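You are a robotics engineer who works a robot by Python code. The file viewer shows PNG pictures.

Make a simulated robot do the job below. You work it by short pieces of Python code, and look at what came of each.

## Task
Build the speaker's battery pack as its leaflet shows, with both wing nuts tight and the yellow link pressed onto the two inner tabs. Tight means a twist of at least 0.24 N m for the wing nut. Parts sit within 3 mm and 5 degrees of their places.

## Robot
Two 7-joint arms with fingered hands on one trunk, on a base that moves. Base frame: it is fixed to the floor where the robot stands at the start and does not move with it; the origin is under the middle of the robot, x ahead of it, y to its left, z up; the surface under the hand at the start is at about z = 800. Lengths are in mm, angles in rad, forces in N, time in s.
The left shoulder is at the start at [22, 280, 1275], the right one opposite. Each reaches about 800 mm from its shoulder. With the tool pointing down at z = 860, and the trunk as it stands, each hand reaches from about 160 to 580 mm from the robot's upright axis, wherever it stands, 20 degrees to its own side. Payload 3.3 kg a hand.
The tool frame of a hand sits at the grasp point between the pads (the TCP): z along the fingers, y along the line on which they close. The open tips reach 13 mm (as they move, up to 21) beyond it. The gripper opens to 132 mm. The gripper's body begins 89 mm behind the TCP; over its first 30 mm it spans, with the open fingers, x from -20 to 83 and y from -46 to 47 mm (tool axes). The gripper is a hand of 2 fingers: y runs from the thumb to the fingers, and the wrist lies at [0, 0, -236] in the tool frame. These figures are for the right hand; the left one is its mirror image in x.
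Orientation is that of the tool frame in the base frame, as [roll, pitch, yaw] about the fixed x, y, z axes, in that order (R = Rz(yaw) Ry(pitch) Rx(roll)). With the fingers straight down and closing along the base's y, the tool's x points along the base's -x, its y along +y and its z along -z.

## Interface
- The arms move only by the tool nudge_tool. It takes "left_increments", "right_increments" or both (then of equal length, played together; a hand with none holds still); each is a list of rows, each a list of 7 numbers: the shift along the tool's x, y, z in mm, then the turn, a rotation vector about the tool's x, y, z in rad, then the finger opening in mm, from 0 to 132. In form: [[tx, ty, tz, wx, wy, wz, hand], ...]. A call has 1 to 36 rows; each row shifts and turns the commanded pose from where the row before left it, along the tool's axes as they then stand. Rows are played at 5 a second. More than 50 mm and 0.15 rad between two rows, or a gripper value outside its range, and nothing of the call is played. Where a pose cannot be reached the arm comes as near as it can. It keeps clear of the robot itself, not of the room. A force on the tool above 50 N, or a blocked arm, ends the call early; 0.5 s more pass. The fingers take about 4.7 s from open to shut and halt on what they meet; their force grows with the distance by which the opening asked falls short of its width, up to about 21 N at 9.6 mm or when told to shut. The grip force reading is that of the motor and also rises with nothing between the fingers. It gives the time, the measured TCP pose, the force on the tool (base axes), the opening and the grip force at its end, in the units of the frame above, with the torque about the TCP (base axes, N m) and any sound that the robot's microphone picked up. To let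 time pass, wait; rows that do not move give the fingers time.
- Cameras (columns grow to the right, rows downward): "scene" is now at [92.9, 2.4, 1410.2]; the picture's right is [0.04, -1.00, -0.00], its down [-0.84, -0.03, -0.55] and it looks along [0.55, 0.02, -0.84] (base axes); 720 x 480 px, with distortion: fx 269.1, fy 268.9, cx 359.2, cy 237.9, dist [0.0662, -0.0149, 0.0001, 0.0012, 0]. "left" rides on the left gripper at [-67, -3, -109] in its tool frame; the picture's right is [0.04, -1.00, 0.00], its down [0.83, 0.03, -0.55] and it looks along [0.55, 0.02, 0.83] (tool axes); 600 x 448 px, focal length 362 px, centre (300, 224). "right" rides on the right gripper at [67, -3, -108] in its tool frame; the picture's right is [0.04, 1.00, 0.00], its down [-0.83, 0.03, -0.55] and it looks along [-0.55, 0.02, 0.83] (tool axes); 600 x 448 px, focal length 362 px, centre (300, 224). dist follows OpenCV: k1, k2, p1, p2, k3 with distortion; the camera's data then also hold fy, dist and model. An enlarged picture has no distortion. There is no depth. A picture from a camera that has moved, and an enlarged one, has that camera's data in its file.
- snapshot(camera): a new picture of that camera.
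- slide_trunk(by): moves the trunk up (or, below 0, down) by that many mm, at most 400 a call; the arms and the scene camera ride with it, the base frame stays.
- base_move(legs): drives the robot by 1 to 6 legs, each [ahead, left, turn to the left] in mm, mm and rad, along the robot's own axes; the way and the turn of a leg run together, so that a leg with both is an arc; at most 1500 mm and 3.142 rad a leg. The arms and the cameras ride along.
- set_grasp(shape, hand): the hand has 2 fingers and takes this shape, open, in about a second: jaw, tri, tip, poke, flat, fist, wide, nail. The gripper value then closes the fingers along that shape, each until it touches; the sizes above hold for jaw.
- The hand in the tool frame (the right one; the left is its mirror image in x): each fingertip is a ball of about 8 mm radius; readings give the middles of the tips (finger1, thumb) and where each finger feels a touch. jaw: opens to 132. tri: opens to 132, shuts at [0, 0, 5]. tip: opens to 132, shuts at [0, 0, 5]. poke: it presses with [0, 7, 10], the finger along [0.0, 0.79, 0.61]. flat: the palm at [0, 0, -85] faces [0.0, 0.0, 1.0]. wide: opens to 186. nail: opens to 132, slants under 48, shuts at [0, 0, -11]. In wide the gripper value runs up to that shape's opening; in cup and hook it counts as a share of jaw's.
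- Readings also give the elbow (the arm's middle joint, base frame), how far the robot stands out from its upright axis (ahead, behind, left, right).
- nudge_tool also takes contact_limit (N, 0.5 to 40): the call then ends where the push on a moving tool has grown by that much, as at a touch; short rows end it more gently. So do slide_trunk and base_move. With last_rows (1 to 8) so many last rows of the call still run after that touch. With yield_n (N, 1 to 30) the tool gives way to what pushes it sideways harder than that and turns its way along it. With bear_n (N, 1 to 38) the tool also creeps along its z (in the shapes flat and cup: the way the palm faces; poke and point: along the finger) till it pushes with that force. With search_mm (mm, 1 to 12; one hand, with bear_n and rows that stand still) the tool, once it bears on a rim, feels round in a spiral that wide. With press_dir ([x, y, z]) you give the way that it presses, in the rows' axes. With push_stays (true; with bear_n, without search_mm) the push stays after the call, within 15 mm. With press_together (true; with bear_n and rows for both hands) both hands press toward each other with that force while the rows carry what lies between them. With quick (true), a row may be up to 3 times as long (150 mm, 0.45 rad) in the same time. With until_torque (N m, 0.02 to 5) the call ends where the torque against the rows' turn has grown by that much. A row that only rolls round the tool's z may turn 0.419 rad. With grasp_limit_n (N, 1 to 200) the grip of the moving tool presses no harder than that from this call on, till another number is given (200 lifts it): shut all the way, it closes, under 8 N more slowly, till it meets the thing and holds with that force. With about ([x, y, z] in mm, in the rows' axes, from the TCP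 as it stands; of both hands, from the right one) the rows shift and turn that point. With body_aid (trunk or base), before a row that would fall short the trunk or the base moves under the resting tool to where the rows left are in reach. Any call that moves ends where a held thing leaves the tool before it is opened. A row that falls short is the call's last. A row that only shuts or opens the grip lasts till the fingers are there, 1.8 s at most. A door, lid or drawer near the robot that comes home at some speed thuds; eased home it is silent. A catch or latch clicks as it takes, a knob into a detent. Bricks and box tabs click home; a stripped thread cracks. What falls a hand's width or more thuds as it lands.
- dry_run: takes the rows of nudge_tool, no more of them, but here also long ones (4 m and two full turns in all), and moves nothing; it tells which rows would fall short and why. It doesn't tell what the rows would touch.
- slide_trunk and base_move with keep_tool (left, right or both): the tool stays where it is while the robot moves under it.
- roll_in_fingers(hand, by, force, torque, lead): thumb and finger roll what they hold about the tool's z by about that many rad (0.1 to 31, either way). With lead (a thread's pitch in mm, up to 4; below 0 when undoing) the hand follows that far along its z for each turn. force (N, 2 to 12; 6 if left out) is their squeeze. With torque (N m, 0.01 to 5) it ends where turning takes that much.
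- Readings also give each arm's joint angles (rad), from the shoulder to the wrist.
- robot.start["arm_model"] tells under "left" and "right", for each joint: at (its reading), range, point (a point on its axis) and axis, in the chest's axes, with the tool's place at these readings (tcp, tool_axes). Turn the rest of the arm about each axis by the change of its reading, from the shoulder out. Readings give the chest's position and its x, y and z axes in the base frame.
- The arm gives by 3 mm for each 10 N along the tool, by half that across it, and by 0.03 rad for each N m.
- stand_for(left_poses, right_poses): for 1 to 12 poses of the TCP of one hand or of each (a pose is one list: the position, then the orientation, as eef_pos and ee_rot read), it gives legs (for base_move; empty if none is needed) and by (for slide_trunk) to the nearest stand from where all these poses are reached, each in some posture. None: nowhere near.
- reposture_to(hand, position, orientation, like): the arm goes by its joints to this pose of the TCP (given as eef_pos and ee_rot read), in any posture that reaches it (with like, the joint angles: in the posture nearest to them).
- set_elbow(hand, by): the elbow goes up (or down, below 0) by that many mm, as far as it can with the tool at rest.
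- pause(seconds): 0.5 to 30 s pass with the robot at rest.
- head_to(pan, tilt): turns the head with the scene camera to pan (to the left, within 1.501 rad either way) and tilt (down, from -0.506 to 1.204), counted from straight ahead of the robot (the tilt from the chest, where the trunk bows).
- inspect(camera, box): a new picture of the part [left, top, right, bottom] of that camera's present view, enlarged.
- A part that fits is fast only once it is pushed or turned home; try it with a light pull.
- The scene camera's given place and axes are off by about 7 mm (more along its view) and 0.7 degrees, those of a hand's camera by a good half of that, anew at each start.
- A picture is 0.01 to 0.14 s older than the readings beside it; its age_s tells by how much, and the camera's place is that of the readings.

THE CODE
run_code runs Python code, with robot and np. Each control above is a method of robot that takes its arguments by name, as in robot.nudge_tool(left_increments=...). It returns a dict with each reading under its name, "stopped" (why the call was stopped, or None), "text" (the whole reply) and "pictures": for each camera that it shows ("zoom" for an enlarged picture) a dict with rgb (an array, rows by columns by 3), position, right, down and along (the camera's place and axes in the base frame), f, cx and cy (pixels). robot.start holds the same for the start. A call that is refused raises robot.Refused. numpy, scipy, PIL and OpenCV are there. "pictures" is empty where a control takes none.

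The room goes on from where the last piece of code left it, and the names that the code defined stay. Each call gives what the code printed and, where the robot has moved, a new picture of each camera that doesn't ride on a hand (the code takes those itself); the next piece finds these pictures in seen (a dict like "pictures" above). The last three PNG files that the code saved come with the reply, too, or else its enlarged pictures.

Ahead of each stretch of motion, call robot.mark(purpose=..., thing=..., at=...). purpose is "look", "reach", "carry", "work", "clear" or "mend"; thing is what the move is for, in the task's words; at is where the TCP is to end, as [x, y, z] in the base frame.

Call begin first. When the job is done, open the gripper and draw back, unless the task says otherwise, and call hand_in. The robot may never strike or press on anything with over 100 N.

Request:
begin()

```text
The code runs in /workdir/runs/start0.
t: 0.0
left_eef_pos: [272.0, 79.2, 1036.1]
left_ee_rot: [3.14, -0.001, 3.14]
left_contact_force: [0.3, -1.1, 0.2]
left_ft_torque: [0.01, 0.01, 0.01]
left_gripper_width: 131.7
left_finger_force: 0.1
left_shape: jaw
left_fingertips: [[0.5, 73.7, 4.3], [-0.5, -74.6, 5.7]]
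left_joint angles: [2.007, 0.089, -1.721, 2.096, -1.258, 0.309, -1.117]
left_elbow: [290.5, 275.8, 1393.4]
right_eef_pos: [369.8, -175.6, 1098.5]
right_ee_rot: [3.141, -0.001, -3.141]
right_contact_force: [-0.8, -0.4, -0.1]
right_ft_torque: [0.02, -0.01, 0.0]
right_gripper_width: 131.9
right_finger_force: 0.0
right_shape: jaw
right_fingertips: [[-0.2, 73.6, 5.2], [-0.1, -73.9, 5.1]]
right_joint angles: [2.262, 0.332, -2.018, 1.857, -1.192, 0.553, 1.489]
right_elbow: [250.9, -349.5, 1444.8]
trunk travel left (down, up): [-556.0, 205.0]
robot x, y, heading: [-0.4, 0.2, 0.001]
stands out: [411.0, 280.0, 343.0, 415.0]
chest position: [5.7, -1.1, 1274.3]
chest axes: [[0.9999, 0.0, -0.0134], [0.0, 1.0, 0.0005], [0.0134, -0.0005, 0.9999]]
head pan, tilt: [0.042, 0.99]
at 0 s; pictures: scene
```

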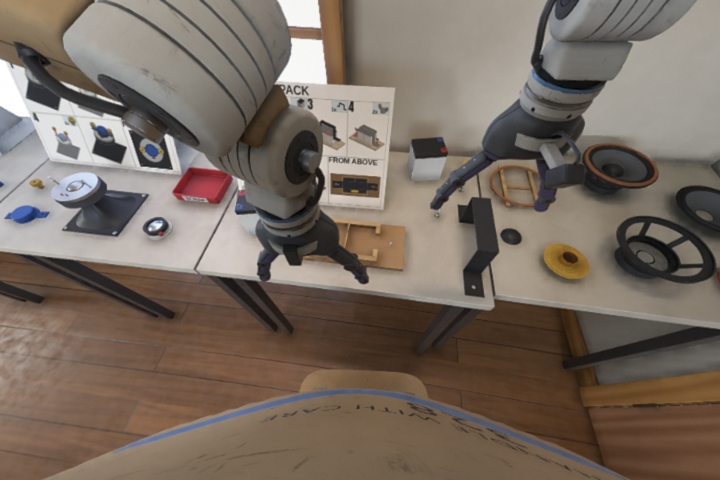

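```python
from PIL import Image
import json
def save(p,name):
    Image.fromarray(np.asarray(p['rgb']).astype(np.uint8)).save(name)
print(robot.start.keys())
print(robot.start['arm_model'])
r=robot.inspect(camera='scene',box=[220,70,520,310]); print(r['text']); save(r['pictures']['zoom'],'a.png')
print({k:v for k,v in r['pictures']['zoom'].items() if k!='rgb'})
r=robot.snapshot(camera='left'); save(r['pictures']['left'],'b.png'); L0=r['pictures']['left']
r=robot.snapshot(camera='right'); save(r['pictures']['right'],'c.png'); R0=r['pictures']['right']
```

```text
dict_keys(['stopped', 'text', 't', 'left_eef_pos', 'left_ee_rot', 'left_contact_force', 'left_ft_torque', 'left_gripper_width', 'left_finger_force', 'left_shape', 'left_fingertips', 'left_joint angles', 'left_elbow', 'right_eef_pos', 'right_ee_rot', 'right_contact_force', 'right_ft_torque', 'right_gripper_width', 'right_finger_force', 'right_shape', 'right_fingertips', 'right_joint angles', 'right_elbow', 'trunk travel left (down, up)', 'robot x, y, heading', 'stands out', 'chest position', 'chest axes', 'head pan, tilt', 'pictures', 'arm_model'])
{'left': {'at': [2.00661, 0.08901, -1.72142, 2.09614, -1.25908, 0.3091, -1.11719], 'range': [[-1.15192, 2.96706], [-0.40143, 2.56563], [-2.56563, 2.56563], [0.03491, 2.51327], [-1.46608, 1.46608], [-2.00713, 2.00713], [-3.00197, 3.00197]], 'point': [[15.4, 214.8, 0.8], [15.4, 280.8, 0.8], [94.1, 288.6, 37.8], [281.9, 278.9, 121.4], [241.1, 89.5, 71.5], [261.5, 80.1, 4.4], [262.3, 80.1, -50.6]], 'axis': [[0.0, -1.0, 0.0005], [-0.4255, 0.0004, 0.905], [-0.9014, -0.089, -0.4237], [0.4086, 0.1491, -0.9005], [-0.8517, 0.4169, -0.3174], [0.4376, 0.8992, 0.0067], [-0.0155, 0.0001, 0.9999]], 'slides': [False, False, False, False, False, False, False], 'tcp': [265.1, 80.1, -231.9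], 'tool_axes': [[-0.9999, -0.0006, -0.0155], [-0.0006, 1.0, -0.0001], [0.0155, -0.0001, -0.9999]]}, 'right': {'at': [2.26177, 0.33091, -2.01778, 1.85773, -1.19276, 0.55397, 1.48807], 'range': [[-1.15192, 2.96706], [-0.40143, 2.56563], [-2.56563, 2.56563], [0.03491, 2.51327], [-1.46608, 1.46608], [-2.00713, 2.00713], [-3.00197, 3.00197]], 'point': [[15.4, -213.5, 1.0], [15.4, -279.6, 1.1], [78.8, -308.0, 54.0], [241.2, -350.0, 173.3], [319.5, -171.8, 127.1], [357.6, -175.0, 67.5], [358.4, -175.0, 12.5]], 'axis': [[0.0, -1.0, 0.0005], [0.6401, -0.0004, -0.7683], [0.7266, -0.3247, 0.6055], [-0.4693, 0.4092, 0.7825], [0.8389, -0.07, 0.5398], [0.083, 0.9966, 0.0003], [0.0161, -0.001, -0.9999]], 'slides': [False, False, False, False, False, False, False], 'tcp': [361.4, -175.2, -168.8], 'tool_axes': [[-0.9999, 0.0003, -0.0161], [0.0004, 1.0, -0.001], [0.0161, -0.001, -0.9999]]}}
2.04 times; it has an f, cx and cy of its own
{'position': array([  92.9,    2.4, 1410.2]), 'right': array([ 4.190e-02, -9.991e-01, -6.000e-04]), 'down': array([-0.8368, -0.0347, -0.5464]), 'along': array([ 0.5459,  0.0234, -0.8375]), 'f': 549.6, 'cx': 339.6, 'cy': 335.4, 'age_s': 0.098}
at 0 s; pictures: a.png, b.png, c.png
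```

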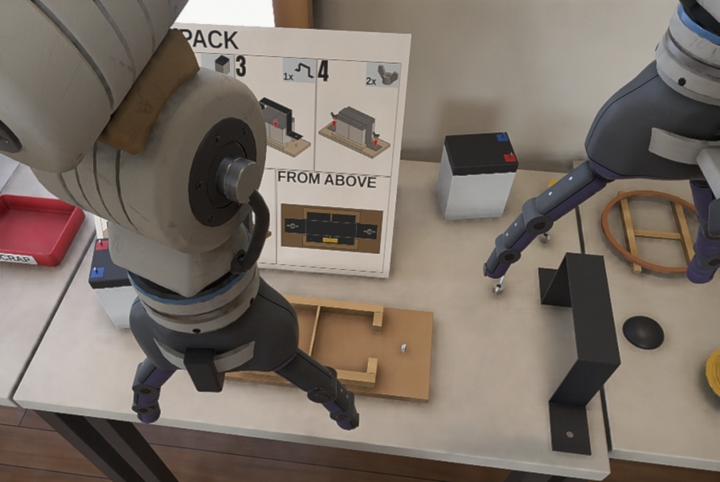

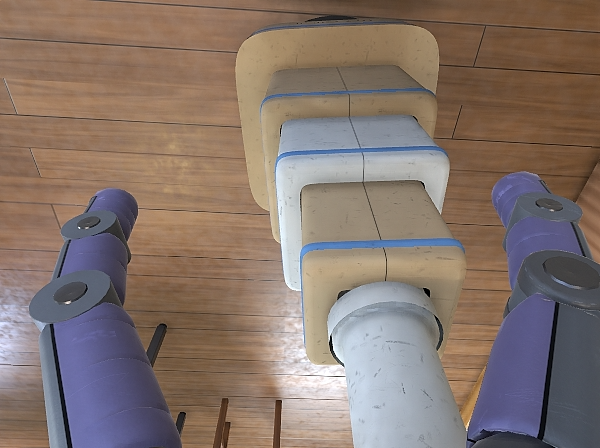

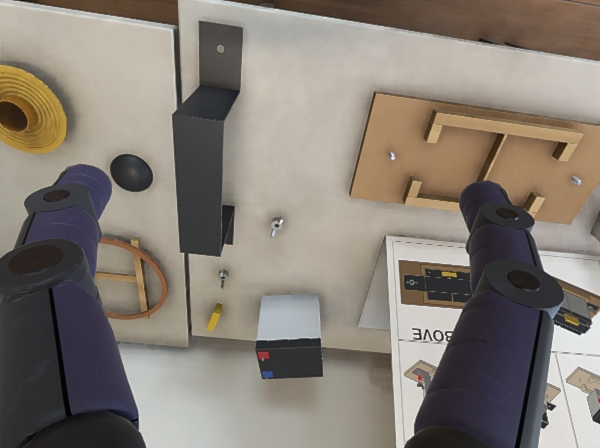

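```python
r=robot.inspect(camera='scene',box=[310,140,410,215]); print(r['text']); save(r['pictures']['zoom'],'a.png')
r=robot.inspect(camera='scene',box=[290,80,410,160]); print(r['text']); save(r['pictures']['zoom'],'b.png')
r=robot.inspect(camera='right',box=[380,230,600,448]); print(r['text']); p=r['pictures']['zoom']; Image.fromarray(p['rgb'][::-1,::-1]).save('c.png')
```

```text
6.48 times; it has an f, cx and cy of its own
6.05 times; it has an f, cx and cy of its own
2.06 times; it has an f, cx and cy of its own
at 0 s; pictures: a.png, b.png, c.png
```

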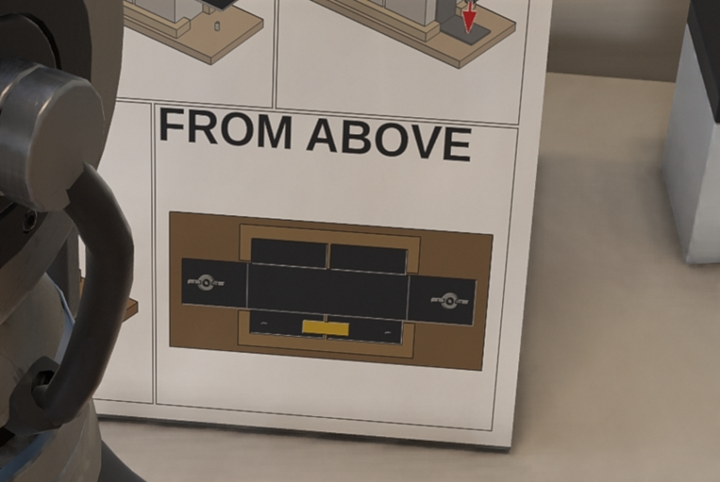

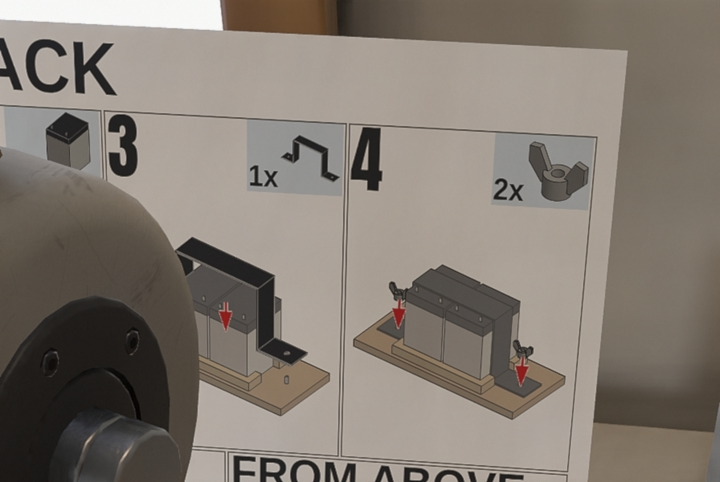

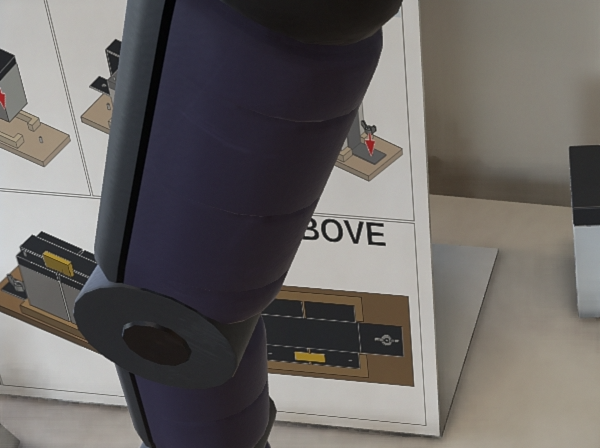

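```python
import cv2
from scipy.spatial.transform import Rotation as Rot
np.set_printoptions(precision=3,suppress=True,linewidth=150)
S0=robot.start['pictures']['scene']
print({k:v for k,v in S0.items() if k!='rgb'})
print({k:v for k,v in R0.items() if k!='rgb'})
def ray(p,u,v):
    f=p['f']; fy=p.get('fy',f)
    if p.get('dist') is not None:
        K=np.array([[f,0,p['cx']],[0,fy,p['cy']],[0,0,1.]])
        x,y=cv2.undistortPoints(np.array([[[u,v]]],float),K,np.array(p['dist'],float))[0,0]
    else:
        x=(u-p['cx'])/f; y=(v-p['cy'])/fy
    d=np.array(p['along'])+x*np.array(p['right'])+y*np.array(p['down'])
    return np.array(p['position'],float),d/np.linalg.norm(d)
def onz(p,u,v,z):
    o,d=ray(p,u,v); return o+d*(z-o[2])/d[2]
def proj(p,P):
    P=np.array(P,float)-np.array(p['position'])
    x=P@np.array(p['right']);y=P@np.array(p['down']);z=P@np.array(p['along'])
    x=x/z;y=y/z
    if p.get('dist') is not None:
        k1,k2,p1,p2,k3=p['dist'];r2=x*x+y*y;s=1+k1*r2+k2*r2*r2+k3*r2**3
        x,y=x*s+2*p1*x*y+p2*(r2+2*x*x), y*s+p1*(r2+2*y*y)+2*p2*x*y
    return np.stack([p['cx']+p['f']*x,p['cy']+p.get('fy',p['f'])*y],-1)
def tri(*obs):
    A=np.zeros((3,3));b=np.zeros(3);rs=[]
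    for p,u,v in obs:
        o,d=ray(p,u,v);M=np.eye(3)-np.outer(d,d);A+=M;b+=M@o;rs.append((o,M))
    X=np.linalg.solve(A,b)
    return X,[round(float(np.linalg.norm(M@(X-o))),2) for o,M in rs]
def zoom(cam,box,name=None,flip=False):
    r=robot.inspect(camera=cam,box=[int(x) for x in box]);p=r['pictures']['zoom']
    if name: Image.fromarray(p['rgb'][::-1,::-1] if flip else p['rgb']).save(name)
    return p
def snap(cam,name=None):
    p=robot.snapshot(camera=cam)['pictures'][cam]
    if name: save(p,name)
    return p
Z1=zoom('scene',[320,195,440,275],'a.png')
Z2=zoom('right',[340,70,600,250],'b.png')
Z3=zoom('scene',[200,160,320,240],'c.png')
```

```text
{'position': array([  92.9,    2.4, 1410.2]), 'right': array([ 0.042, -0.999, -0.001]), 'down': array([-0.837, -0.035, -0.546]), 'along': array([ 0.546,  0.023, -0.838]), 'f': 269.1, 'cx': 359.2, 'cy': 237.9, 'fy': 268.9, 'dist': array([ 0.066, -0.015,  0.   ,  0.001,  0.   ]), 'model': 'radial', 'age_s': 0.098}
{'position': array([ 304. , -179.1, 1205.5]), 'right': array([-0.043,  0.999, -0.001]), 'down': array([0.833, 0.036, 0.552]), 'along': array([ 0.552,  0.022, -0.834]), 'f': 362.0, 'cx': 300.0, 'cy': 224.0, 'age_s': 0.075}
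at 0 s; pictures: a.png, b.png, c.png
```

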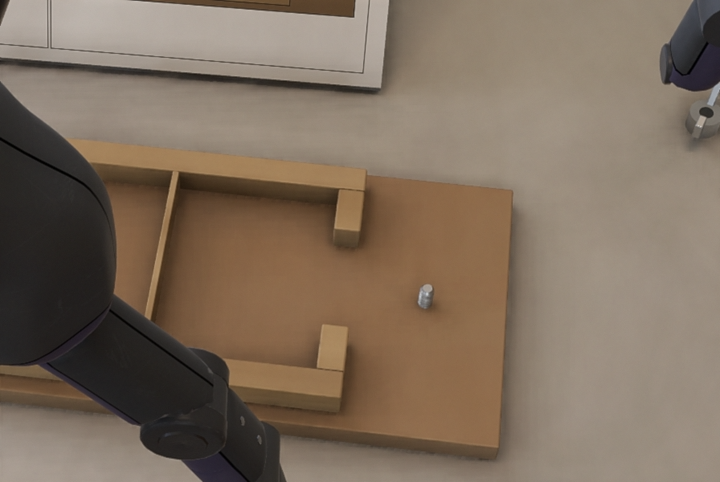

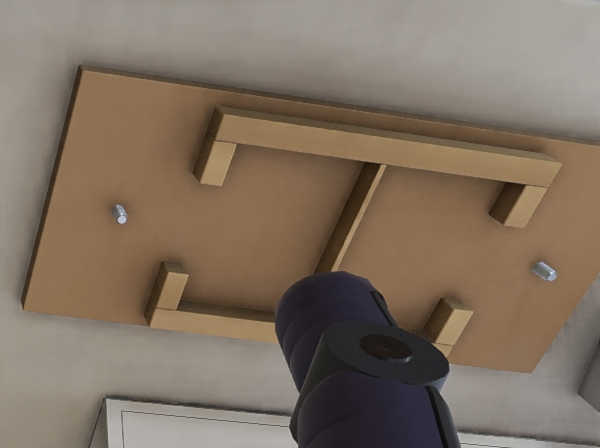

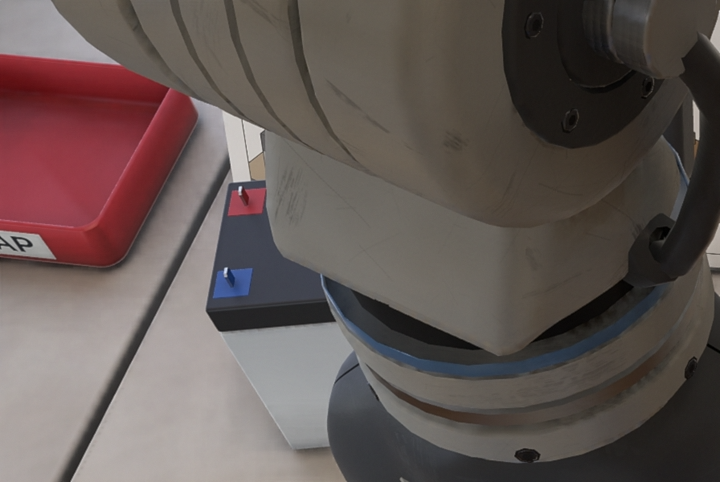

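```python
print('stud R top',tri((Z1,428,289),(Z2,121,218)))
print('board far R corner top',tri((Z1,513,190),(Z2,25,311)))
print('board near R corner top',tri((Z1,499,448),(Z2,82,70)))
print('rail far R top',tri((Z1,366,169),(Z2,150,328)))
print('rail near R top',tri((Z1,341,399),(Z2,224,114)))
print('stub far top',tri((Z1,360,232),(Z2,165,273)))
print('stub near top',tri((Z1,348,326),(Z2,200,184)))
Z4=zoom('scene',[395,120,515,200],'a.png')
Z5=zoom('right',[180,195,340,390],'b.png')
Z6=zoom('scene',[420,185,540,305],'c.png')
```

```text
stud R top (array([467.499, -65.152, 814.393]), [1.32, 1.32])
board far R corner top (array([ 526.42 , -105.659,  807.825]), [1.34, 1.34])
board near R corner top (array([398.942, -93.913, 802.836]), [0.54, 0.54])
rail far R top (array([529.684, -38.23 , 815.63 ]), [1.35, 1.35])
rail near R top (array([412.788, -27.501, 815.072]), [0.34, 0.34])
stub far top (array([498.157, -35.773, 811.576]), [1.1, 1.1])
stub near top (array([447.393, -30.427, 815.298]), [0.85, 0.85])
at 0 s; pictures: a.png, b.png, c.png
```

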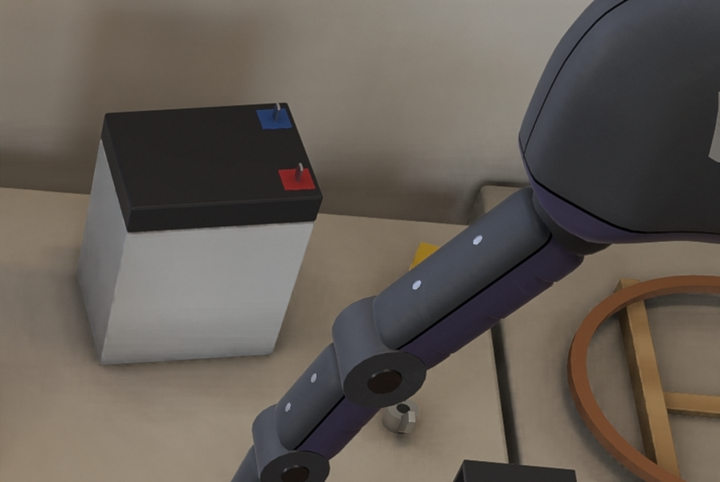

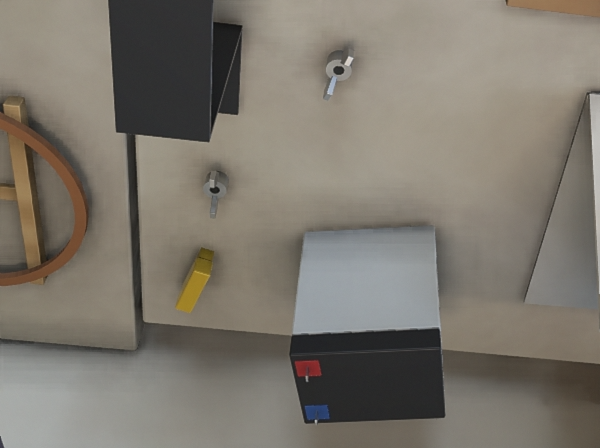

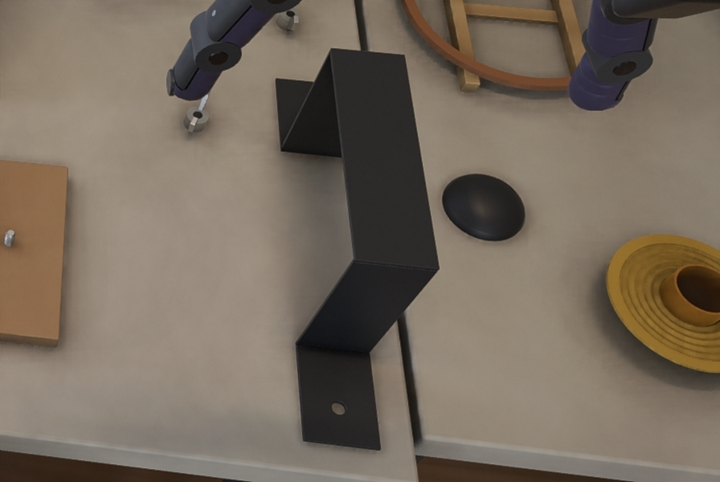

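```python
print('batR top corners')
for a,b in [((105,114),(445,417)),((288,103),(303,422)),((322,197),(291,354)),((129,208),(442,348))]:
    print(tri((Z4,*a),(Z5,*b)))
print('bottom')
for a,b in [((103,363),(435,227)),((273,353),(305,232))]:
    print(tri((Z4,*a),(Z5,*b)))
print('red tab',tri((Z4,298,180),(Z5,308,369)),tri((Z4,301,164),(Z5,307,381)))
print('nut2',tri((Z4,403,409),(Z5,215,189)))
print('nut1',tri((Z6,198,115),(Z5,339,70)))
print('strap top')
print(tri((Z6,331,49),(Z5,210,141)),tri((Z6,405,55),(Z5,117,132)))
print(tri((Z6,355,261),(R0,224,120)),tri((Z6,439,267),(R0,173,113)))
print('strap hole',tri((Z6,338,408),(R0,220,48)))
print('strap foot',tri((Z6,303,441),(R0,243,27)),tri((Z6,381,450),(R0,199,21)),tri((Z6,275,79),(Z5,238,114)))
print('link',onz(Z5,205,250,795),onz(Z5,185,310,815))
for z in (895,):
  for uv in [(231,183),(206,309),(246,202),(232,283)]:
    print('batL',onz(Z3,*uv,z))
print(onz(Z3,294,448,792))
print('leaflet',onz(S0,384,209,792), onz(S0,196,272,792),onz(S0,494,308,792))
```

```text
batR top corners
(array([ 793.177, -125.018,  883.563]), [3.87, 3.87])
(array([ 808.892, -218.293,  880.368]), [4.64, 4.64])
(array([ 727.658, -222.807,  888.801]), [4.34, 4.34])
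(array([ 721.706, -132.107,  885.069]), [3.58, 3.58])
bottom
(array([ 705.889, -133.216,  799.017]), [3.33, 3.33])
(array([ 713.901, -220.903,  800.662]), [4.12, 4.12])
red tab (array([ 738.925, -212.662,  889.956]), [3.8, 3.8]) (array([ 743.082, -212.974,  895.644]), [4.06, 4.06])
nut2 (array([ 661.557, -274.262,  817.605]), [3.65, 3.65])
nut1 (array([ 570.782, -197.793,  811.876]), [2.15, 2.15])
strap top
(array([ 546.397, -251.466,  909.995]), [2.15, 2.15]) (array([ 532.082, -287.793,  923.065]), [1.84, 1.84])
(array([ 401.292, -238.867,  905.669]), [0.02, 0.02]) (array([ 394.339, -277.917,  914.34 ]), [0.34, 0.34])
strap hole (array([ 361.297, -258.19 ,  802.34 ]), [0.05, 0.05])
strap foot (array([ 341.632, -235.109,  797.99 ]), [0.54, 0.54]) (array([ 337.719, -278.56 ,  799.443]), [1.36, 1.36]) (array([ 607.889, -257.842,  808.606]), [2.72, 2.72])
link [ 734.086 -291.117  795.   ] [ 772.971 -304.44   815.   ]
batL [561.612 329.78  895.   ]
batL [493.388 320.447 895.   ]
batL [551.159 320.374 895.   ]
batL [507.209 313.791 895.   ]
[494.999 320.219 792.   ]
leaflet [600.492 -49.021 792.   ] [377.813 421.135 792.   ] [ 315.937 -298.49   792.   ]
at 0 s; pictures: none, as the robot has not moved
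```

```python
def ony(p,u,v,y):
    o,d=ray(p,u,v); return o+d*(y-o[1])/d[1]
for uv,uv2 in [((379,238),(464,246)),((363,147),(448,155)),((350,90),(437,98)),((337,68),(400,68)),((335,24),(438,45)),((385,282),(443,325))]:
    P=ony(L0,*uv,0); print(P,onz(L0,*uv2,P[2]))
print(tri((L0,335,24),(S0,364,370)))
pi=np.pi
def sf(**k):
    try:
        r=robot.stand_for(**k); print(r['text'])
    except Exception as e: print('ERR',e)
sf(right_poses=[[755,-175,875,pi,0,pi]])
sf(right_poses=[[755,-175,875,pi,0,pi],[755,-300,810,pi,0,pi],[470,20,885,pi,0,pi/2]])
sf(right_poses=[[755,-175,875,pi,0,pi],[755,-300,810,pi,0,pi],[470,20,885,pi,0,pi/2]],left_poses=[[520,280,875,pi,0,pi],[478,95,885,pi,0,-pi/2]])
sf(left_poses=[[520,280,875,pi,0,pi],[478,95,885,pi,0,-pi/2]])
```

```text
[107.002   0.    825.901] [ 92.671 -93.995 825.901]
[155.066   0.    686.25 ] [ 139.409 -114.866  686.25 ]
[189.381   0.    523.147] [ 170.983 -145.642  523.147]
[177.194   0.    270.437] [ 171.823 -141.633  270.437]
[258.227   0.    197.998] [ 205.428 -243.451  197.998]
[ 83.966   0.    870.13 ] [ 17.033 -70.323 870.13 ]
(array([254.553,  -7.09 , 144.606]), [2.93, 2.93])
legs: [[150.0, 0.0, 0.0], [0.0, 0.0, 0.524]]
by: -100.0
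legs: [[150.0, 75.0, 0.0], [0.0, 0.0, 0.524]]
by: -200.0
legs: [[150.0, 0.0, 0.0], [0.0, 0.0, 0.262]]
by: -200.0
legs: [[75.0, 0.0, 0.0]]
by: 0.0
at 0 s; pictures: scene
```

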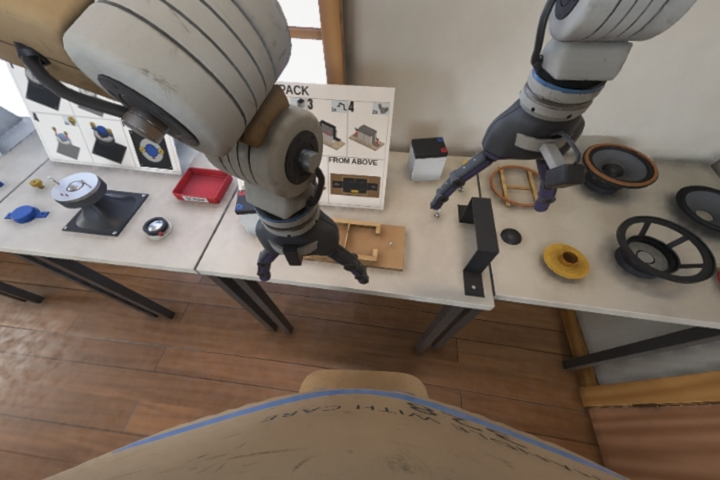

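```python
from scipy.optimize import least_squares
AM=robot.start['arm_model']
def fk(hand,q,allpts=False):
    m=AM[hand];R=np.eye(3);t=np.zeros(3);pts=[]
    for i in range(7):
        a=np.array(m['axis'][i]);p=np.array(m['point'][i]);pts.append(R@p+t)
        Ri=cv2.Rodrigues(a/np.linalg.norm(a)*(q[i]-m['at'][i]))[0]
        t=R@(p-Ri@p)+t;R=R@Ri
    P=R@np.array(m['tcp'])+t;Rt=R@np.array(m['tool_axes']).T
    return (P,Rt,pts) if allpts else (P,Rt)
st=robot.start
C0=np.array(st['chest position']);CA0=np.array(st['chest axes']).T
for h in ('left','right'):
    P,Rt=fk(h,st[h+'_joint angles']);print(C0+CA0@P,st[h+'_eef_pos']);print(CA0@Rt)
def Rz(a): return Rot.from_euler('z',a).as_matrix()
def Rdown(yaw): return Rot.from_euler('xyz',[pi,0,yaw]).as_matrix()
def chest(x,y,th,dz): return np.array([x,y,0])+Rz(th)@C0+[0,0,dz],Rz(th)@CA0
def ik(hand,P,Rt,ch,q0=None):
    C,CA=ch;Pl=CA.T@(np.array(P)-C);Rl=CA.T@Rt
    rg=np.array(AM[hand]['range'])
    q0=np.array(AM[hand]['at'] if q0 is None else q0)
    def f(q):
        p,r=fk(hand,q)
        return np.r_[p-Pl,300*Rot.from_matrix(r@Rl.T).as_rotvec(),0.5*(q-q0)]
    s=least_squares(f,np.clip(q0,rg[:,0]+.051,rg[:,1]-.051),bounds=(rg[:,0]+.05,rg[:,1]-.05))
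    return s.x,np.linalg.norm(s.fun[:6])
T=[('left','batL',[520,280,875],pi),('left','pocketL',[481,88,890],-pi/2),('left','pocketLup',[481,88,930],-pi/2),
('right','batR',[755,-175,875],pi),('right','pocketR',[475,16,890],pi/2),('right','strap',[470,-262,890],pi),('right','strapup',[478,52,1030],pi/2),
('right','nut2',[660,-275,810],pi),('right','studL',[489,169,825],-pi/2),('right','studR',[467,-65,825],pi/2),('right','link',[750,-298,815],pi),('right','linkto',[440,55,930],pi/2)]
for stand in [(150,0,.262,-200),(180,0,.262,-150),(180,0,.262,-200),(190,30,.3,-150),(180,50,.4,-180),(200,0,0,-200)]:
    ch=chest(*stand);print(stand)
    for h,n,P,yaw in T:
        q,e=ik(h,P,Rdown(yaw),ch);print('  ',n,round(e,1),q)
```

```text
[ 267.644   78.662 1039.102] [272.0, 79.2, 1036.1]
[[-1.    -0.     0.002]
 [-0.     1.    -0.001]
 [-0.002 -0.001 -1.   ]]
[ 365.381 -176.226 1100.79 ] [369.8, -175.6, 1098.5]
[[-1.     0.002  0.004]
 [ 0.002  1.     0.001]
 [-0.004  0.001 -1.   ]]
(150, 0, 0.262, -200)
   batL 0.0 [ 2.15   0.205 -2.138  1.502 -1.173  0.584 -2.149]
   pocketL 0.0 [ 2.062 -0.194 -1.721  1.388 -1.416  0.508 -0.246]
   pocketLup 0.0 [ 2.187 -0.208 -1.747  1.337 -1.416  0.647 -0.291]
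   batR 11.5 [ 1.926  0.122 -2.516  0.572 -1.329  0.922  0.672]
   pocketR 83.5 [ 2.145 -0.221 -2.048  1.129 -1.416  0.886  2.952]
   strap 7.7 [ 2.78   0.861 -2.516  2.463 -1.101  0.51   1.629]
   strapup 26.2 [ 2.577 -0.351 -2.188  1.056 -1.416  1.309  2.952]
   nut2 0.0 [ 2.133  0.709 -2.415  1.554 -1.115  0.417  1.027]
   studL 30.2 [ 1.863 -0.351 -1.765  1.114 -1.35   0.351  0.184]
   studR 104.7 [ 1.849  0.339 -1.801  1.637 -1.416  0.432  2.952]
   link 0.0 [ 1.867  0.412 -2.516  0.688 -1.204  0.795  0.561]
   linkto 84.1 [ 2.302 -0.351 -2.081  1.053 -1.416  1.095  2.952]
(180, 0, 0.262, -150)
   batL 0.0 [ 2.03   0.308 -2.059  1.698 -1.178  0.381 -2.044]
   pocketL 0.0 [ 1.918 -0.144 -1.681  1.603 -1.399  0.329 -0.076]
   pocketLup 0.0 [ 2.028 -0.139 -1.653  1.585 -1.416  0.44  -0.093]
   batR 0.0 [ 1.996  0.26  -2.516  1.03  -1.018  0.754  1.055]
   pocketR 108.0 [ 1.974 -0.254 -2.009  1.091 -1.416  0.764  2.952]
   strap 35.6 [ 2.562  0.88  -2.516  2.463 -1.07   0.351  1.632]
   strapup 63.3 [ 2.472 -0.351 -2.13   1.079 -1.416  1.236  2.952]
   nut2 0.0 [ 2.04   0.786 -2.395  1.706 -1.048  0.253  1.115]
   studL 30.2 [ 1.666 -0.351 -1.669  1.163 -1.414  0.114  0.215]
   studR 118.1 [ 1.561  0.453 -1.651  1.758 -1.416  0.169  2.952]
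   link 0.0 [ 1.919  0.568 -2.516  1.109 -0.981  0.575  0.842]
   linkto 113.8 [ 2.126 -0.351 -2.014  1.047 -1.416  0.949  2.952]
(180, 0, 0.262, -200)
   batL 0.0 [ 2.139  0.306 -2.026  1.676 -1.245  0.499 -2.074]
   pocketL 0.0 [ 2.058 -0.138 -1.651  1.577 -1.416  0.472 -0.1  ]
   pocketLup 0.0 [ 2.182 -0.141 -1.658  1.529 -1.416  0.601 -0.142]
   batR 0.0 [ 2.069  0.222 -2.516  0.951 -1.152  0.852  0.942]
   pocketR 101.7 [ 2.182 -0.304 -2.088  1.1   -1.416  0.986  2.952]
   strap 30.9 [ 2.796  0.854 -2.516  2.463 -1.096  0.573  1.634]
   strapup 41.4 [ 2.627 -0.351 -2.166  1.1   -1.416  1.36   2.952]
   nut2 0.0 [ 2.169  0.791 -2.375  1.728 -1.152  0.341  1.106]
   studL 29.2 [ 1.86  -0.351 -1.715  1.216 -1.364  0.316  0.284]
   studR 125.3 [ 1.83   0.358 -1.779  1.685 -1.416  0.443  2.952]
   link 0.0 [ 2.028  0.559 -2.516  1.11  -1.092  0.636  0.789]
   linkto 102.7 [ 2.333 -0.351 -2.057  1.092 -1.416  1.134  2.952]
(190, 30, 0.3, -150)
   batL 0.0 [ 2.023  0.205 -2.02   1.693 -1.168  0.387 -1.973]
   pocketL 0.0 [ 1.926 -0.275 -1.665  1.506 -1.401  0.344 -0.075]
   pocketLup 0.0 [ 2.041 -0.268 -1.634  1.488 -1.416  0.457 -0.093]
   batR 0.0 [ 2.063  0.451 -2.469  1.232 -1.063  0.622  1.045]
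   pocketR 129.7 [ 1.959 -0.023 -1.943  1.315 -1.416  0.691  2.952]
   strap 50.0 [ 2.646  1.158 -2.516  2.463 -1.331  0.387  1.451]
   strapup 81.9 [ 2.54  -0.345 -2.206  1.151 -1.416  1.327  2.952]
   nut2 0.0 [ 2.11   0.956 -2.439  1.796 -1.097  0.198  1.056]
   studL 1.5 [ 1.712 -0.351 -1.729  1.23  -1.416  0.183  0.316]
   studR 125.1 [ 1.449  0.757 -1.541  2.035 -1.416  0.077  2.952]
   link 0.0 [ 1.981  0.737 -2.516  1.231 -1.019  0.489  0.792]
   linkto 134.1 [ 2.182 -0.351 -2.105  1.09  -1.416  1.061  2.952]
(180, 50, 0.4, -180)
   batL 0.0 [ 2.11  -0.026 -2.078  1.469 -1.104  0.578 -2.046]
   pocketL 20.6 [ 2.079 -0.351 -1.711  1.422 -1.267  0.494 -0.14 ]
   pocketLup 19.2 [ 2.263 -0.351 -1.774  1.419 -1.148  0.68  -0.1  ]
   batR 0.0 [ 2.205  0.646 -2.505  1.337 -1.171  0.59   0.979]
   pocketR 142.6 [ 2.099  0.219 -1.992  1.515 -1.416  0.772  2.952]
   strap 71.7 [ 2.769  1.133 -2.516  2.463 -1.416  0.531  1.528]
   strapup 83.7 [ 2.673 -0.181 -2.272  1.323 -1.416  1.377  2.952]
   nut2 0.0 [ 2.287  1.21  -2.425  1.845 -1.335  0.174  0.954]
   studL 0.0 [ 2.107 -0.224 -2.1    1.631 -0.888  0.474  0.712]
   studR 132.0 [ 1.553  1.084 -1.537  2.245 -1.416  0.18   2.952]
   link 0.0 [ 2.128  0.949 -2.516  1.279 -1.189  0.431  0.666]
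   linkto 145.1 [ 2.369 -0.342 -2.275  1.16  -1.416  1.291  2.952]
(200, 0, 0, -200)
   batL 0.0 [ 2.16   0.755 -1.883  2.169 -1.416  0.396 -1.762]
   pocketL 0.0 [ 2.049  0.151 -1.578  2.032 -1.411  0.441  0.345]
   pocketLup 0.0 [ 2.165  0.16  -1.56   1.984 -1.416  0.568  0.302]
   batR 24.1 [ 1.935 -0.152 -2.516  0.595 -1.169  0.987  0.815]
   pocketR 68.1 [ 2.13  -0.351 -1.826  1.17  -1.416  0.765  2.952]
   strap 0.0 [ 2.4    0.716 -2.025  2.406 -1.199  0.486  1.642]
   strapup 34.0 [ 2.569 -0.351 -1.844  1.124 -1.416  1.139  2.952]
   nut2 0.0 [ 2.045  0.365 -2.343  1.428 -1.037  0.508  1.032]
   studL 84.2 [ 1.862 -0.351 -1.66   1.405 -1.228  0.253  0.249]
   studR 89.5 [ 1.854 -0.008 -1.757  1.523 -1.416  0.444  2.952]
   link 10.0 [ 1.79   0.063 -2.516  0.517 -1.193  0.893  0.542]
   linkto 85.5 [ 2.262 -0.351 -1.758  1.184 -1.416  0.887  2.952]
at 0 s; pictures: none, as the robot has not moved
```

```python
def ik2(hand,P,Rt,ch):
    best=None
    for q7 in (-2,1.5):
        q0=np.array(AM[hand]['at']);q0[6]=q7
        q,e=ik(hand,P,Rt,ch,q0)
        if best is None or e<best[1]-0.05: best=(q,e)
    return best
T=[('left','batL',[520,280,875],pi),('left','pocketLup',[481,88,930],-pi/2),
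('right','batR0',[750,-175,875],0),('right','batR',[750,-175,875],-pi/2),('right','pocketR',[475,16,930],-pi/2),('right','strap',[470,-262,890],pi),('right','strapup',[478,52,1010],-pi/2),('right','strapdn',[478,52,900],-pi/2),
('right','nut2',[660,-275,810],pi),('right','studL',[489,169,825],-pi/2),('right','studR',[467,-65,825],-pi/2),('right','link',[750,-298,815],pi),('right','linkto',[440,55,930],-pi/2)]
import time
t0=time.time()
for stand in [(180,0,.2,-150),(170,0,.262,-150),(180,30,.2,-150),(190,60,.15,-150),(190,100,.1,-150),(170,60,.25,-150),(170,60,.25,-100)]:
    ch=chest(*stand);print(stand,[(n,round(ik2(h,P,Rdown(yaw),ch)[1],1)) for h,n,P,yaw in T])
print(time.time()-t0)
```

```text
(180, 0, 0.2, -150) [('batL', np.float64(0.0)), ('pocketLup', np.float64(0.0)), ('batR0', np.float64(0.0)), ('batR', np.float64(0.0)), ('pocketR', np.float64(0.0)), ('strap', np.float64(22.2)), ('strapup', np.float64(0.0)), ('strapdn', np.float64(0.0)), ('nut2', np.float64(0.0)), ('studL', np.float64(43.8)), ('studR', np.float64(0.0)), ('link', np.float64(0.0)), ('linkto', np.float64(0.0))]
(170, 0, 0.262, -150) [('batL', np.float64(0.0)), ('pocketLup', np.float64(0.0)), ('batR0', np.float64(0.0)), ('batR', np.float64(0.0)), ('pocketR', np.float64(0.0)), ('strap', np.float64(27.8)), ('strapup', np.float64(0.0)), ('strapdn', np.float64(0.0)), ('nut2', np.float64(0.0)), ('studL', np.float64(30.1)), ('studR', np.float64(0.0)), ('link', np.float64(0.0)), ('linkto', np.float64(0.0))]
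(180, 30, 0.2, -150) [('batL', np.float64(0.0)), ('pocketLup', np.float64(0.0)), ('batR0', np.float64(0.0)), ('batR', np.float64(0.0)), ('pocketR', np.float64(0.0)), ('strap', np.float64(21.9)), ('strapup', np.float64(0.0)), ('strapdn', np.float64(0.0)), ('nut2', np.float64(0.0)), ('studL', np.float64(22.7)), ('studR', np.float64(0.0)), ('link', np.float64(0.0)), ('linkto', np.float64(0.0))]
(190, 60, 0.15, -150) [('batL', np.float64(0.0)), ('pocketLup', np.float64(0.0)), ('batR0', np.float64(0.0)), ('batR', np.float64(0.0)), ('pocketR', np.float64(0.0)), ('strap', np.float64(16.0)), ('strapup', np.float64(0.0)), ('strapdn', np.float64(0.0)), ('nut2', np.float64(0.0)), ('studL', np.float64(12.6)), ('studR', np.float64(0.0)), ('link', np.float64(0.0)), ('linkto', np.float64(0.0))]
(190, 100, 0.1, -150) [('batL', np.float64(0.0)), ('pocketLup', np.float64(0.0)), ('batR0', np.float64(0.0)), ('batR', np.float64(0.0)), ('pocketR', np.float64(0.0)), ('strap', np.float64(0.0)), ('strapup', np.float64(0.0)), ('strapdn', np.float64(0.0)), ('nut2', np.float64(0.0)), ('studL', np.float64(0.0)), ('studR', np.float64(0.0)), ('link', np.float64(6.4)), ('linkto', np.float64(0.0))]
(170, 60, 0.25, -150) [('batL', np.float64(0.0)), ('pocketLup', np.float64(0.1)), ('batR0', np.float64(0.0)), ('batR', np.float64(0.0)), ('pocketR', np.float64(0.0)), ('strap', np.float64(20.4)), ('strapup', np.float64(0.0)), ('strapdn', np.float64(0.0)), ('nut2', np.float64(0.0)), ('studL', np.float64(0.0)), ('studR', np.float64(0.0)), ('link', np.float64(0.0)), ('linkto', np.float64(0.0))]
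(170, 60, 0.25, -100) [('batL', np.float64(0.0)), ('pocketLup', np.float64(0.9)), ('batR0', np.float64(0.0)), ('batR', np.float64(0.0)), ('pocketR', np.float64(0.0)), ('strap', np.float64(16.1)), ('strapup', np.float64(0.0)), ('strapdn', np.float64(0.0)), ('nut2', np.float64(0.0)), ('studL', np.float64(0.0)), ('studR', np.float64(0.0)), ('link', np.float64(0.0)), ('linkto', np.float64(0.0))]
7.426703453063965
at 0 s; pictures: none, as the robot has not moved
```

```python
from scipy.spatial.transform import Slerp
ST=dict(robot.start)
def upd(r,show=True,hands=('left','right')):
    for k,v in r.items():
        if k not in('pictures','text'): ST[k]=v
    if show:
        print('t',r.get('t'),'stopped:',r['stopped'])
        known=set(robot.start.keys())
        for ln in r['text'].split('\n'):
            if ln.split(':')[0] not in known: print('  >',ln)
        for h in hands:
            if h+'_eef_pos' in r:
                print(' ',h,r[h+'_eef_pos'],r[h+'_ee_rot'],'F',r[h+'_contact_force'],'T',r[h+'_ft_torque'],'w',r[h+'_gripper_width'],'g',r[h+'_finger_force'],'q',r.get(h+'_joint angles'))
    return r
def pose(h): return np.array(ST[h+'_eef_pos'],float),Rot.from_euler('xyz',ST[h+'_ee_rot']).as_matrix()
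GW={'left':132.,'right':132.}
def rows_from(P0,R0,poses):
    rows=[];P,R=P0,R0
    for Pn,Rn,w in poses:
        rows.append([*(R.T@(Pn-P)),*Rot.from_matrix(R.T@Rn).as_rotvec(),w]);P,R=Pn,Rn
    return [[float(x) for x in r] for r in rows]
def plan(h,pts,R1=None,w=None,v=30,wv=0.12,blend=30,rspan=(0,1),start=None,nmin=2,wspan=(0,1)):
    P0,R0=start or pose(h)
    R1=R0 if R1 is None else R1
    w0=GW[h];w=w0 if w is None else w
    pts=np.array(pts,float).reshape(-1,3);A=[P0]+list(pts)
    path=[A[0]]
    for i in range(1,len(A)-1):
        a,b,c=A[i-1],A[i],A[i+1];la=np.linalg.norm(a-b);lc=np.linalg.norm(c-b)
        p=b+(a-b)/la*min(blend,la/2);q=b+(c-b)/lc*min(blend,lc/2)
        for t in np.linspace(0,1,9): path.append((1-t)**2*p+2*t*(1-t)*b+t*t*q)
    path.append(A[-1]);path=np.array(path)
    s=np.r_[0,np.cumsum(np.linalg.norm(np.diff(path,axis=0),axis=1)+1e-9)];L=s[-1]
    rv=Rot.from_matrix(R0.T@R1).as_rotvec() if np.ndim(R1)==2 else np.array(R1)
    ang=np.linalg.norm(rv)
    for n in range(nmin,200):
        k=np.arange(n);vel=np.minimum(1,np.minimum(k+.7,n-k-.3)/2.7);u=np.cumsum(vel)/vel.sum()
        ur=np.clip((u-rspan[0])/(rspan[1]-rspan[0]),0,1)
        if L*vel.max()/vel.sum()<=v and ang*np.diff(np.r_[0,ur]).max()<=wv: break
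    uw=np.clip(((k+1)/n-wspan[0])/(wspan[1]-wspan[0]),0,1)
    poses=[(np.array([np.interp(x*L,s,path[:,j]) for j in range(3)]),R0@Rot.from_rotvec(rv*y).as_matrix(),w0+(w-w0)*z) for x,y,z in zip(u,ur,uw)]
    return rows_from(P0,R0,poses)
def play(h,rows,show=True,**kw):
    for i in range(0,len(rows),36):
        r=robot.nudge_tool(**{h+'_increments':rows[i:i+36]},**kw);GW[h]=rows[i:i+36][-1][6]
        upd(r,show,(h,))
        if r['stopped']: break
    return r
def dry(h,rows):
    r=robot.dry_run(**{h+'_increments':rows[:36]});print(len(rows),'rows; dry:',r['text']);return r
rows=plan('left',[400,325,1040],Rdown(pi),v=35)
dry('left',rows)
robot.mark(purpose='reach',thing='left battery',at=[400,325,1040])
r=play('left',rows);print(r['text'],r['pictures'].keys())
S1=snap('scene')
Z7=zoom('scene',[200,70,410,215],'a.png')
```

```text
11 rows; dry: every row is in reach
left fingertips at the last pose, as now bent (base frame): [[399.0, 400.0, 1036.0], [399.0, 251.0, 1036.0]]
t 3.5 stopped: None
  > left joints allow a turn about the tool's z of: [0.873, -5.061]
  left [397.6, 323.6, 1041.8] [-3.141, -0.001, 3.14] F [0.2, -0.5, 0.2] T [-0.06, 0.0, -0.02] w 131.7 g 0.0 q [2.133, 0.693, -2.138, 1.78, -1.293, 0.363, -2.124]
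t: 3.5
left_eef_pos: [397.6, 323.6, 1041.8]
left_ee_rot: [-3.141, -0.001, 3.14]
left_contact_force: [0.2, -0.5, 0.2]
left_ft_torque: [-0.06, 0.0, -0.02]
left_gripper_width: 131.7
left_finger_force: 0.0
left_shape: jaw
left_fingertips: [[0.5, 73.7, 4.3], [-0.5, -74.6, 5.7]]
left_joint angles: [2.133, 0.693, -2.138, 1.78, -1.293, 0.363, -2.124]
left_elbow: [234.2, 448.4, 1386.1]
right_eef_pos: [369.0, -174.5, 1098.6]
right_ee_rot: [3.141, -0.001, -3.141]
right_contact_force: [0.3, 0.3, -0.5]
right_ft_torque: [0.03, 0.02, 0.0]
right_gripper_width: 131.9
right_finger_force: 0.1
right_shape: jaw
right_fingertips: [[-0.2, 73.6, 5.2], [-0.1, -73.9, 5.1]]
right_joint angles: [2.264, 0.332, -2.018, 1.859, -1.194, 0.555, 1.487]
right_elbow: [250.9, -349.5, 1444.8]
left joints allow a turn about the tool's z of: [0.873, -5.061]
trunk travel left (down, up): [-556.0, 205.0]
robot x, y, heading: [-0.4, 0.2, 0.001]
stands out: [490.0, 280.0, 523.0, 414.0]
chest position: [7.0, 0.6, 1274.3]
chest axes: [[0.9999, 0.0, -0.0135], [0.0, 1.0, -0.0007], [0.0135, 0.0007, 0.9999]]
head pan, tilt: [0.042, 0.99] dict_keys([])
at 3 s; pictures: scene, a.png
```

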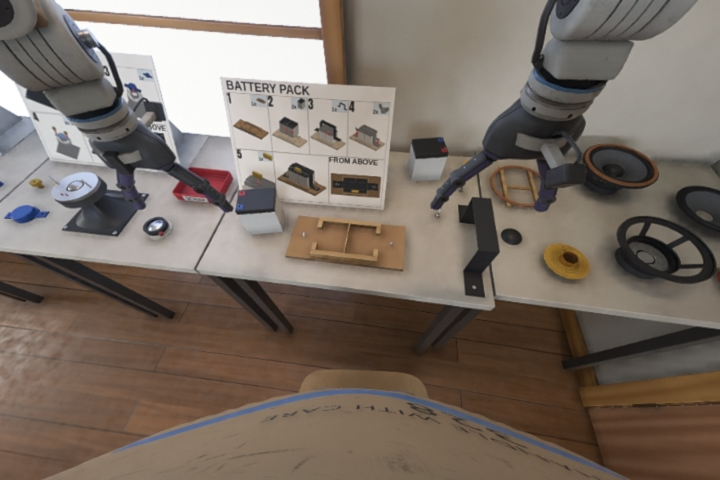

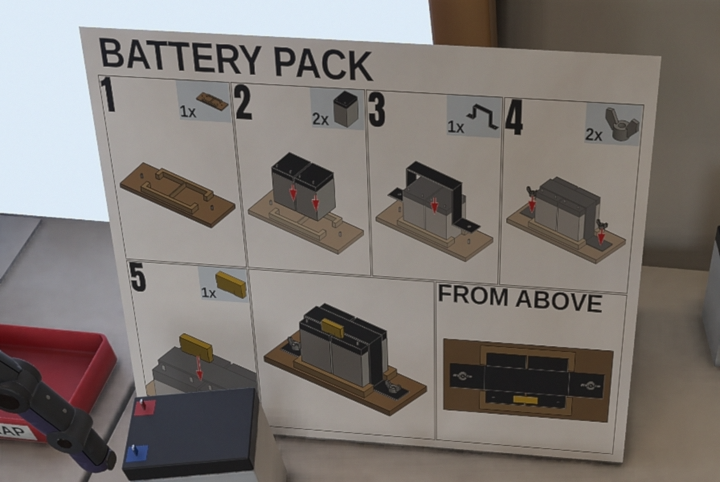

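```python
zoom('scene',[262,92,352,155],'a.png')
zoom('scene',[235,145,330,210],'b.png')
Z8=zoom('scene',[280,200,410,285],'c.png')
```

```text
at 3 s; pictures: a.png, b.png, c.png
```

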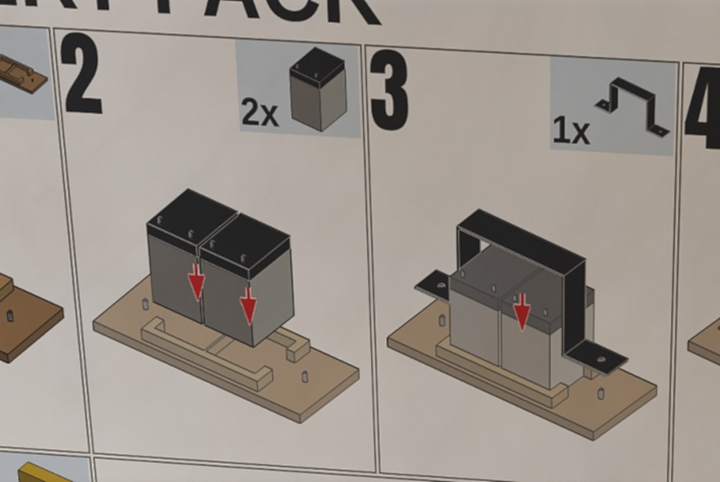

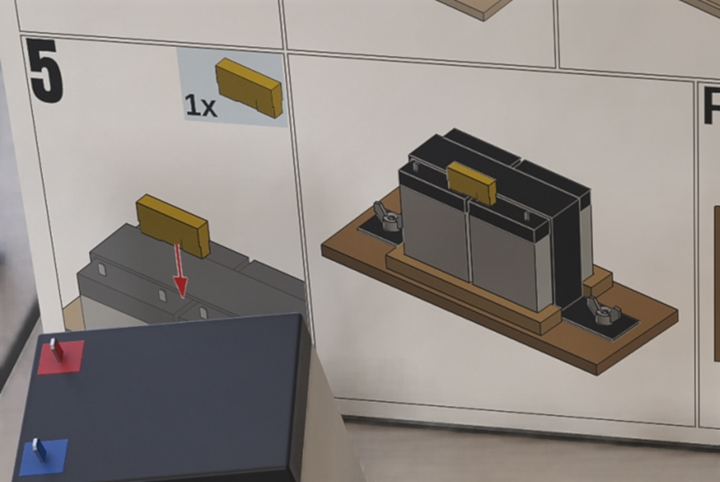

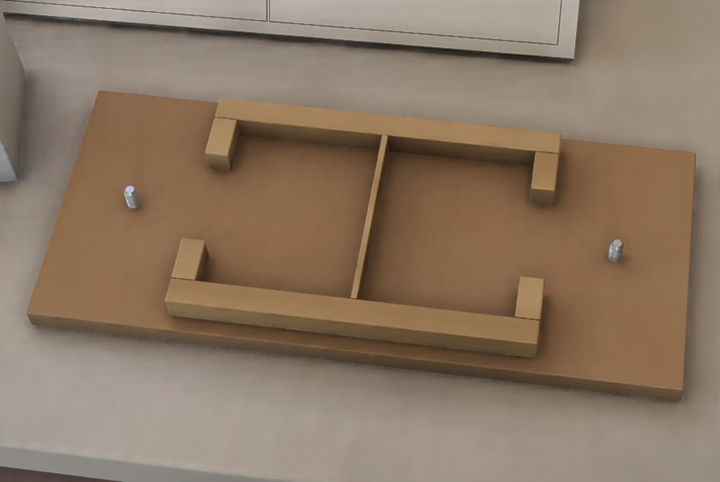

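```python
Z9=zoom('scene',[215,175,315,245],'a.png')
Z10=zoom('right',[180,260,270,340],'b.png')
Z11=zoom('right',[235,190,325,260],'c.png')
```

```text
at 3 s; pictures: a.png, b.png, c.png
```

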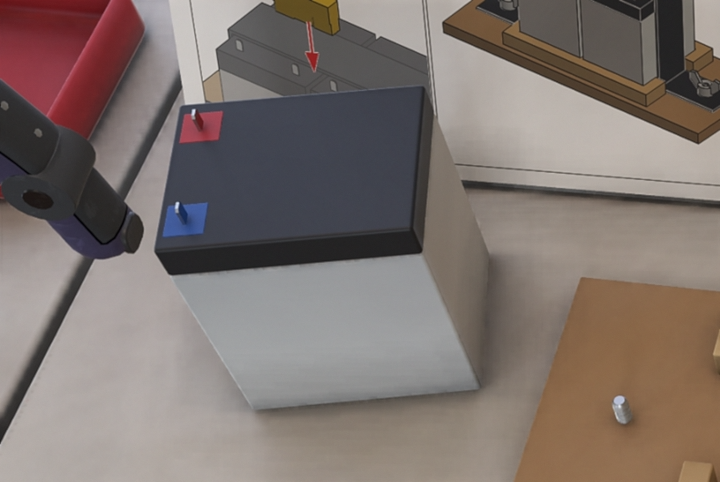

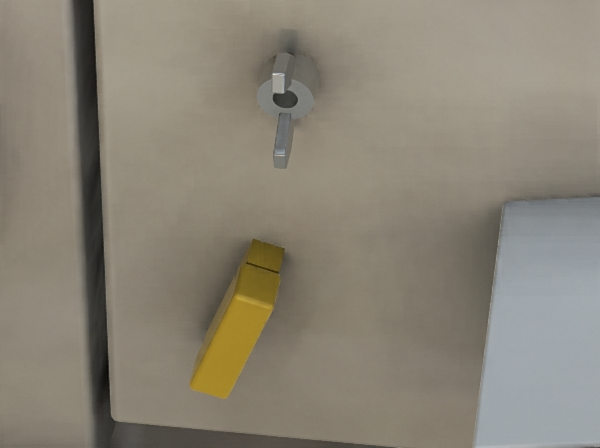

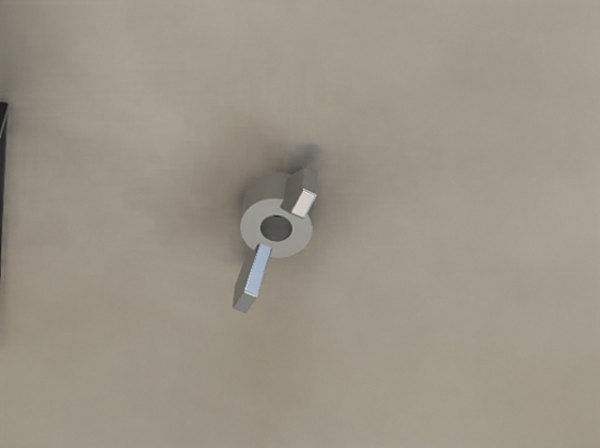

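```python
print('legs',onz(S1,291,331,0),onz(S1,273,332,0),onz(S1,420,352,0),onz(S1,436,350,0))
for n,uv,z in [('bFL',(99,91),805),('bFR',(696,153),805),('bNR',(682,391),805),('bNL',(27,314),805),('studL',(129.5,189.5),817),('studR',(617,243),817),
 ('rFL',(219,98),817),('rFR',(560,133),817),('rNR',(538,345),817),('rNL',(165,302),817),('iFL',(237,120),817),('iFR',(535,151),817),('iNR',(515,317),817),('iNL',(196,281),817),
 ('sFL',(228,156),817),('sNL',(206,241),817),('sFR',(531,189),817),('sNR',(520,277),817)]:
    print(n,onz(Z8,*uv,z))
print('studL',tri((Z8,129.5,189.5),(Z2,552,277)),'studR',tri((Z8,617,243),(Z2,121,218)))
for z in (885,895):
    print([onz(Z9,*uv,z) for uv in [(181,104),(426,86),(414,231),(154,250)]],onz(Z9,254,409,z-101),onz(Z9,481,389,z-101))
print('leaflet top right',tri((S1,395,87),(R0,396,447)))
a=onz(Z7,624,463,795);b=onz(Z7,272,436,795);print(a,b)
for z in (1000,1050,1100): print(onz(Z7,661,57,z),onz(Z7,80,27,z))
print('table rear',onz(S1,395,151,795),onz(S1,473,157,795))
zoom('scene',[380,60,620,220],'a.png')
zoom('scene',[180,250,500,400],'b.png')
```

```text
legs [435.264 363.177   0.   ] [427.59  452.399   0.   ] [ 364.522 -279.791    0.   ] [ 377.69  -357.769    0.   ]
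bFL [555.931 196.442 805.   ]
bFR [ 529.853 -105.926  805.   ]
bNR [398.189 -92.83  805.   ]
bNL [425.046 208.151 805.   ]
studL [488.236 168.198 817.   ]
studR [467.825 -64.149 817.   ]
rFL [544.903 132.132 817.   ]
rFR [530.456 -37.682 817.   ]
rNR [412.335 -27.545 817.   ]
rNL [427.334 142.464 817.   ]
iFL [531.672 121.591 817.   ]
iFR [519.078 -25.496 817.   ]
iNR [426.243 -17.055 817.   ]
iNL [438.992 129.794 817.   ]
sFL [509.793 123.446 817.   ]
sNL [460.813 127.95  817.   ]
sFR [496.639 -23.731 817.   ]
sNR [447.42  -19.063 817.   ]
studL (array([492.569, 170.057, 809.078]), [0.81, 0.81]) studR (array([467.728, -65.027, 814.47 ]), [1.58, 1.58])
[array([571.493, 337.106, 885.   ]), array([584.691, 245.858, 885.   ]), array([513.6  , 235.117, 885.   ]), array([500.922, 326.742, 885.   ])] [499.824 324.423 784.   ] [513.463 234.458 784.   ]
[array([562.382, 330.764, 895.   ]), array([575.329, 241.254, 895.   ]), array([505.592, 230.718, 895.   ]), array([493.155, 320.598, 895.   ])] [493.327 319.307 794.   ] [506.749 230.779 794.   ]
leaflet top right (array([ 765.639,  -51.429, 1020.845]), [28.89, 28.89])
[595.074 -47.787 795.   ] [612.409 260.788 795.   ]
[ 862.081  -64.838 1000.   ] [ 888.682  432.665 1000.   ]
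[ 768.326  -56.433 1050.   ] [ 791.684  380.414 1050.   ]
[ 674.571  -48.028 1100.   ] [ 694.685  328.162 1100.   ]
table rear [854.243 -86.877 795.   ] [ 831.056 -343.783  795.   ]
at 3 s; pictures: a.png, b.png
```

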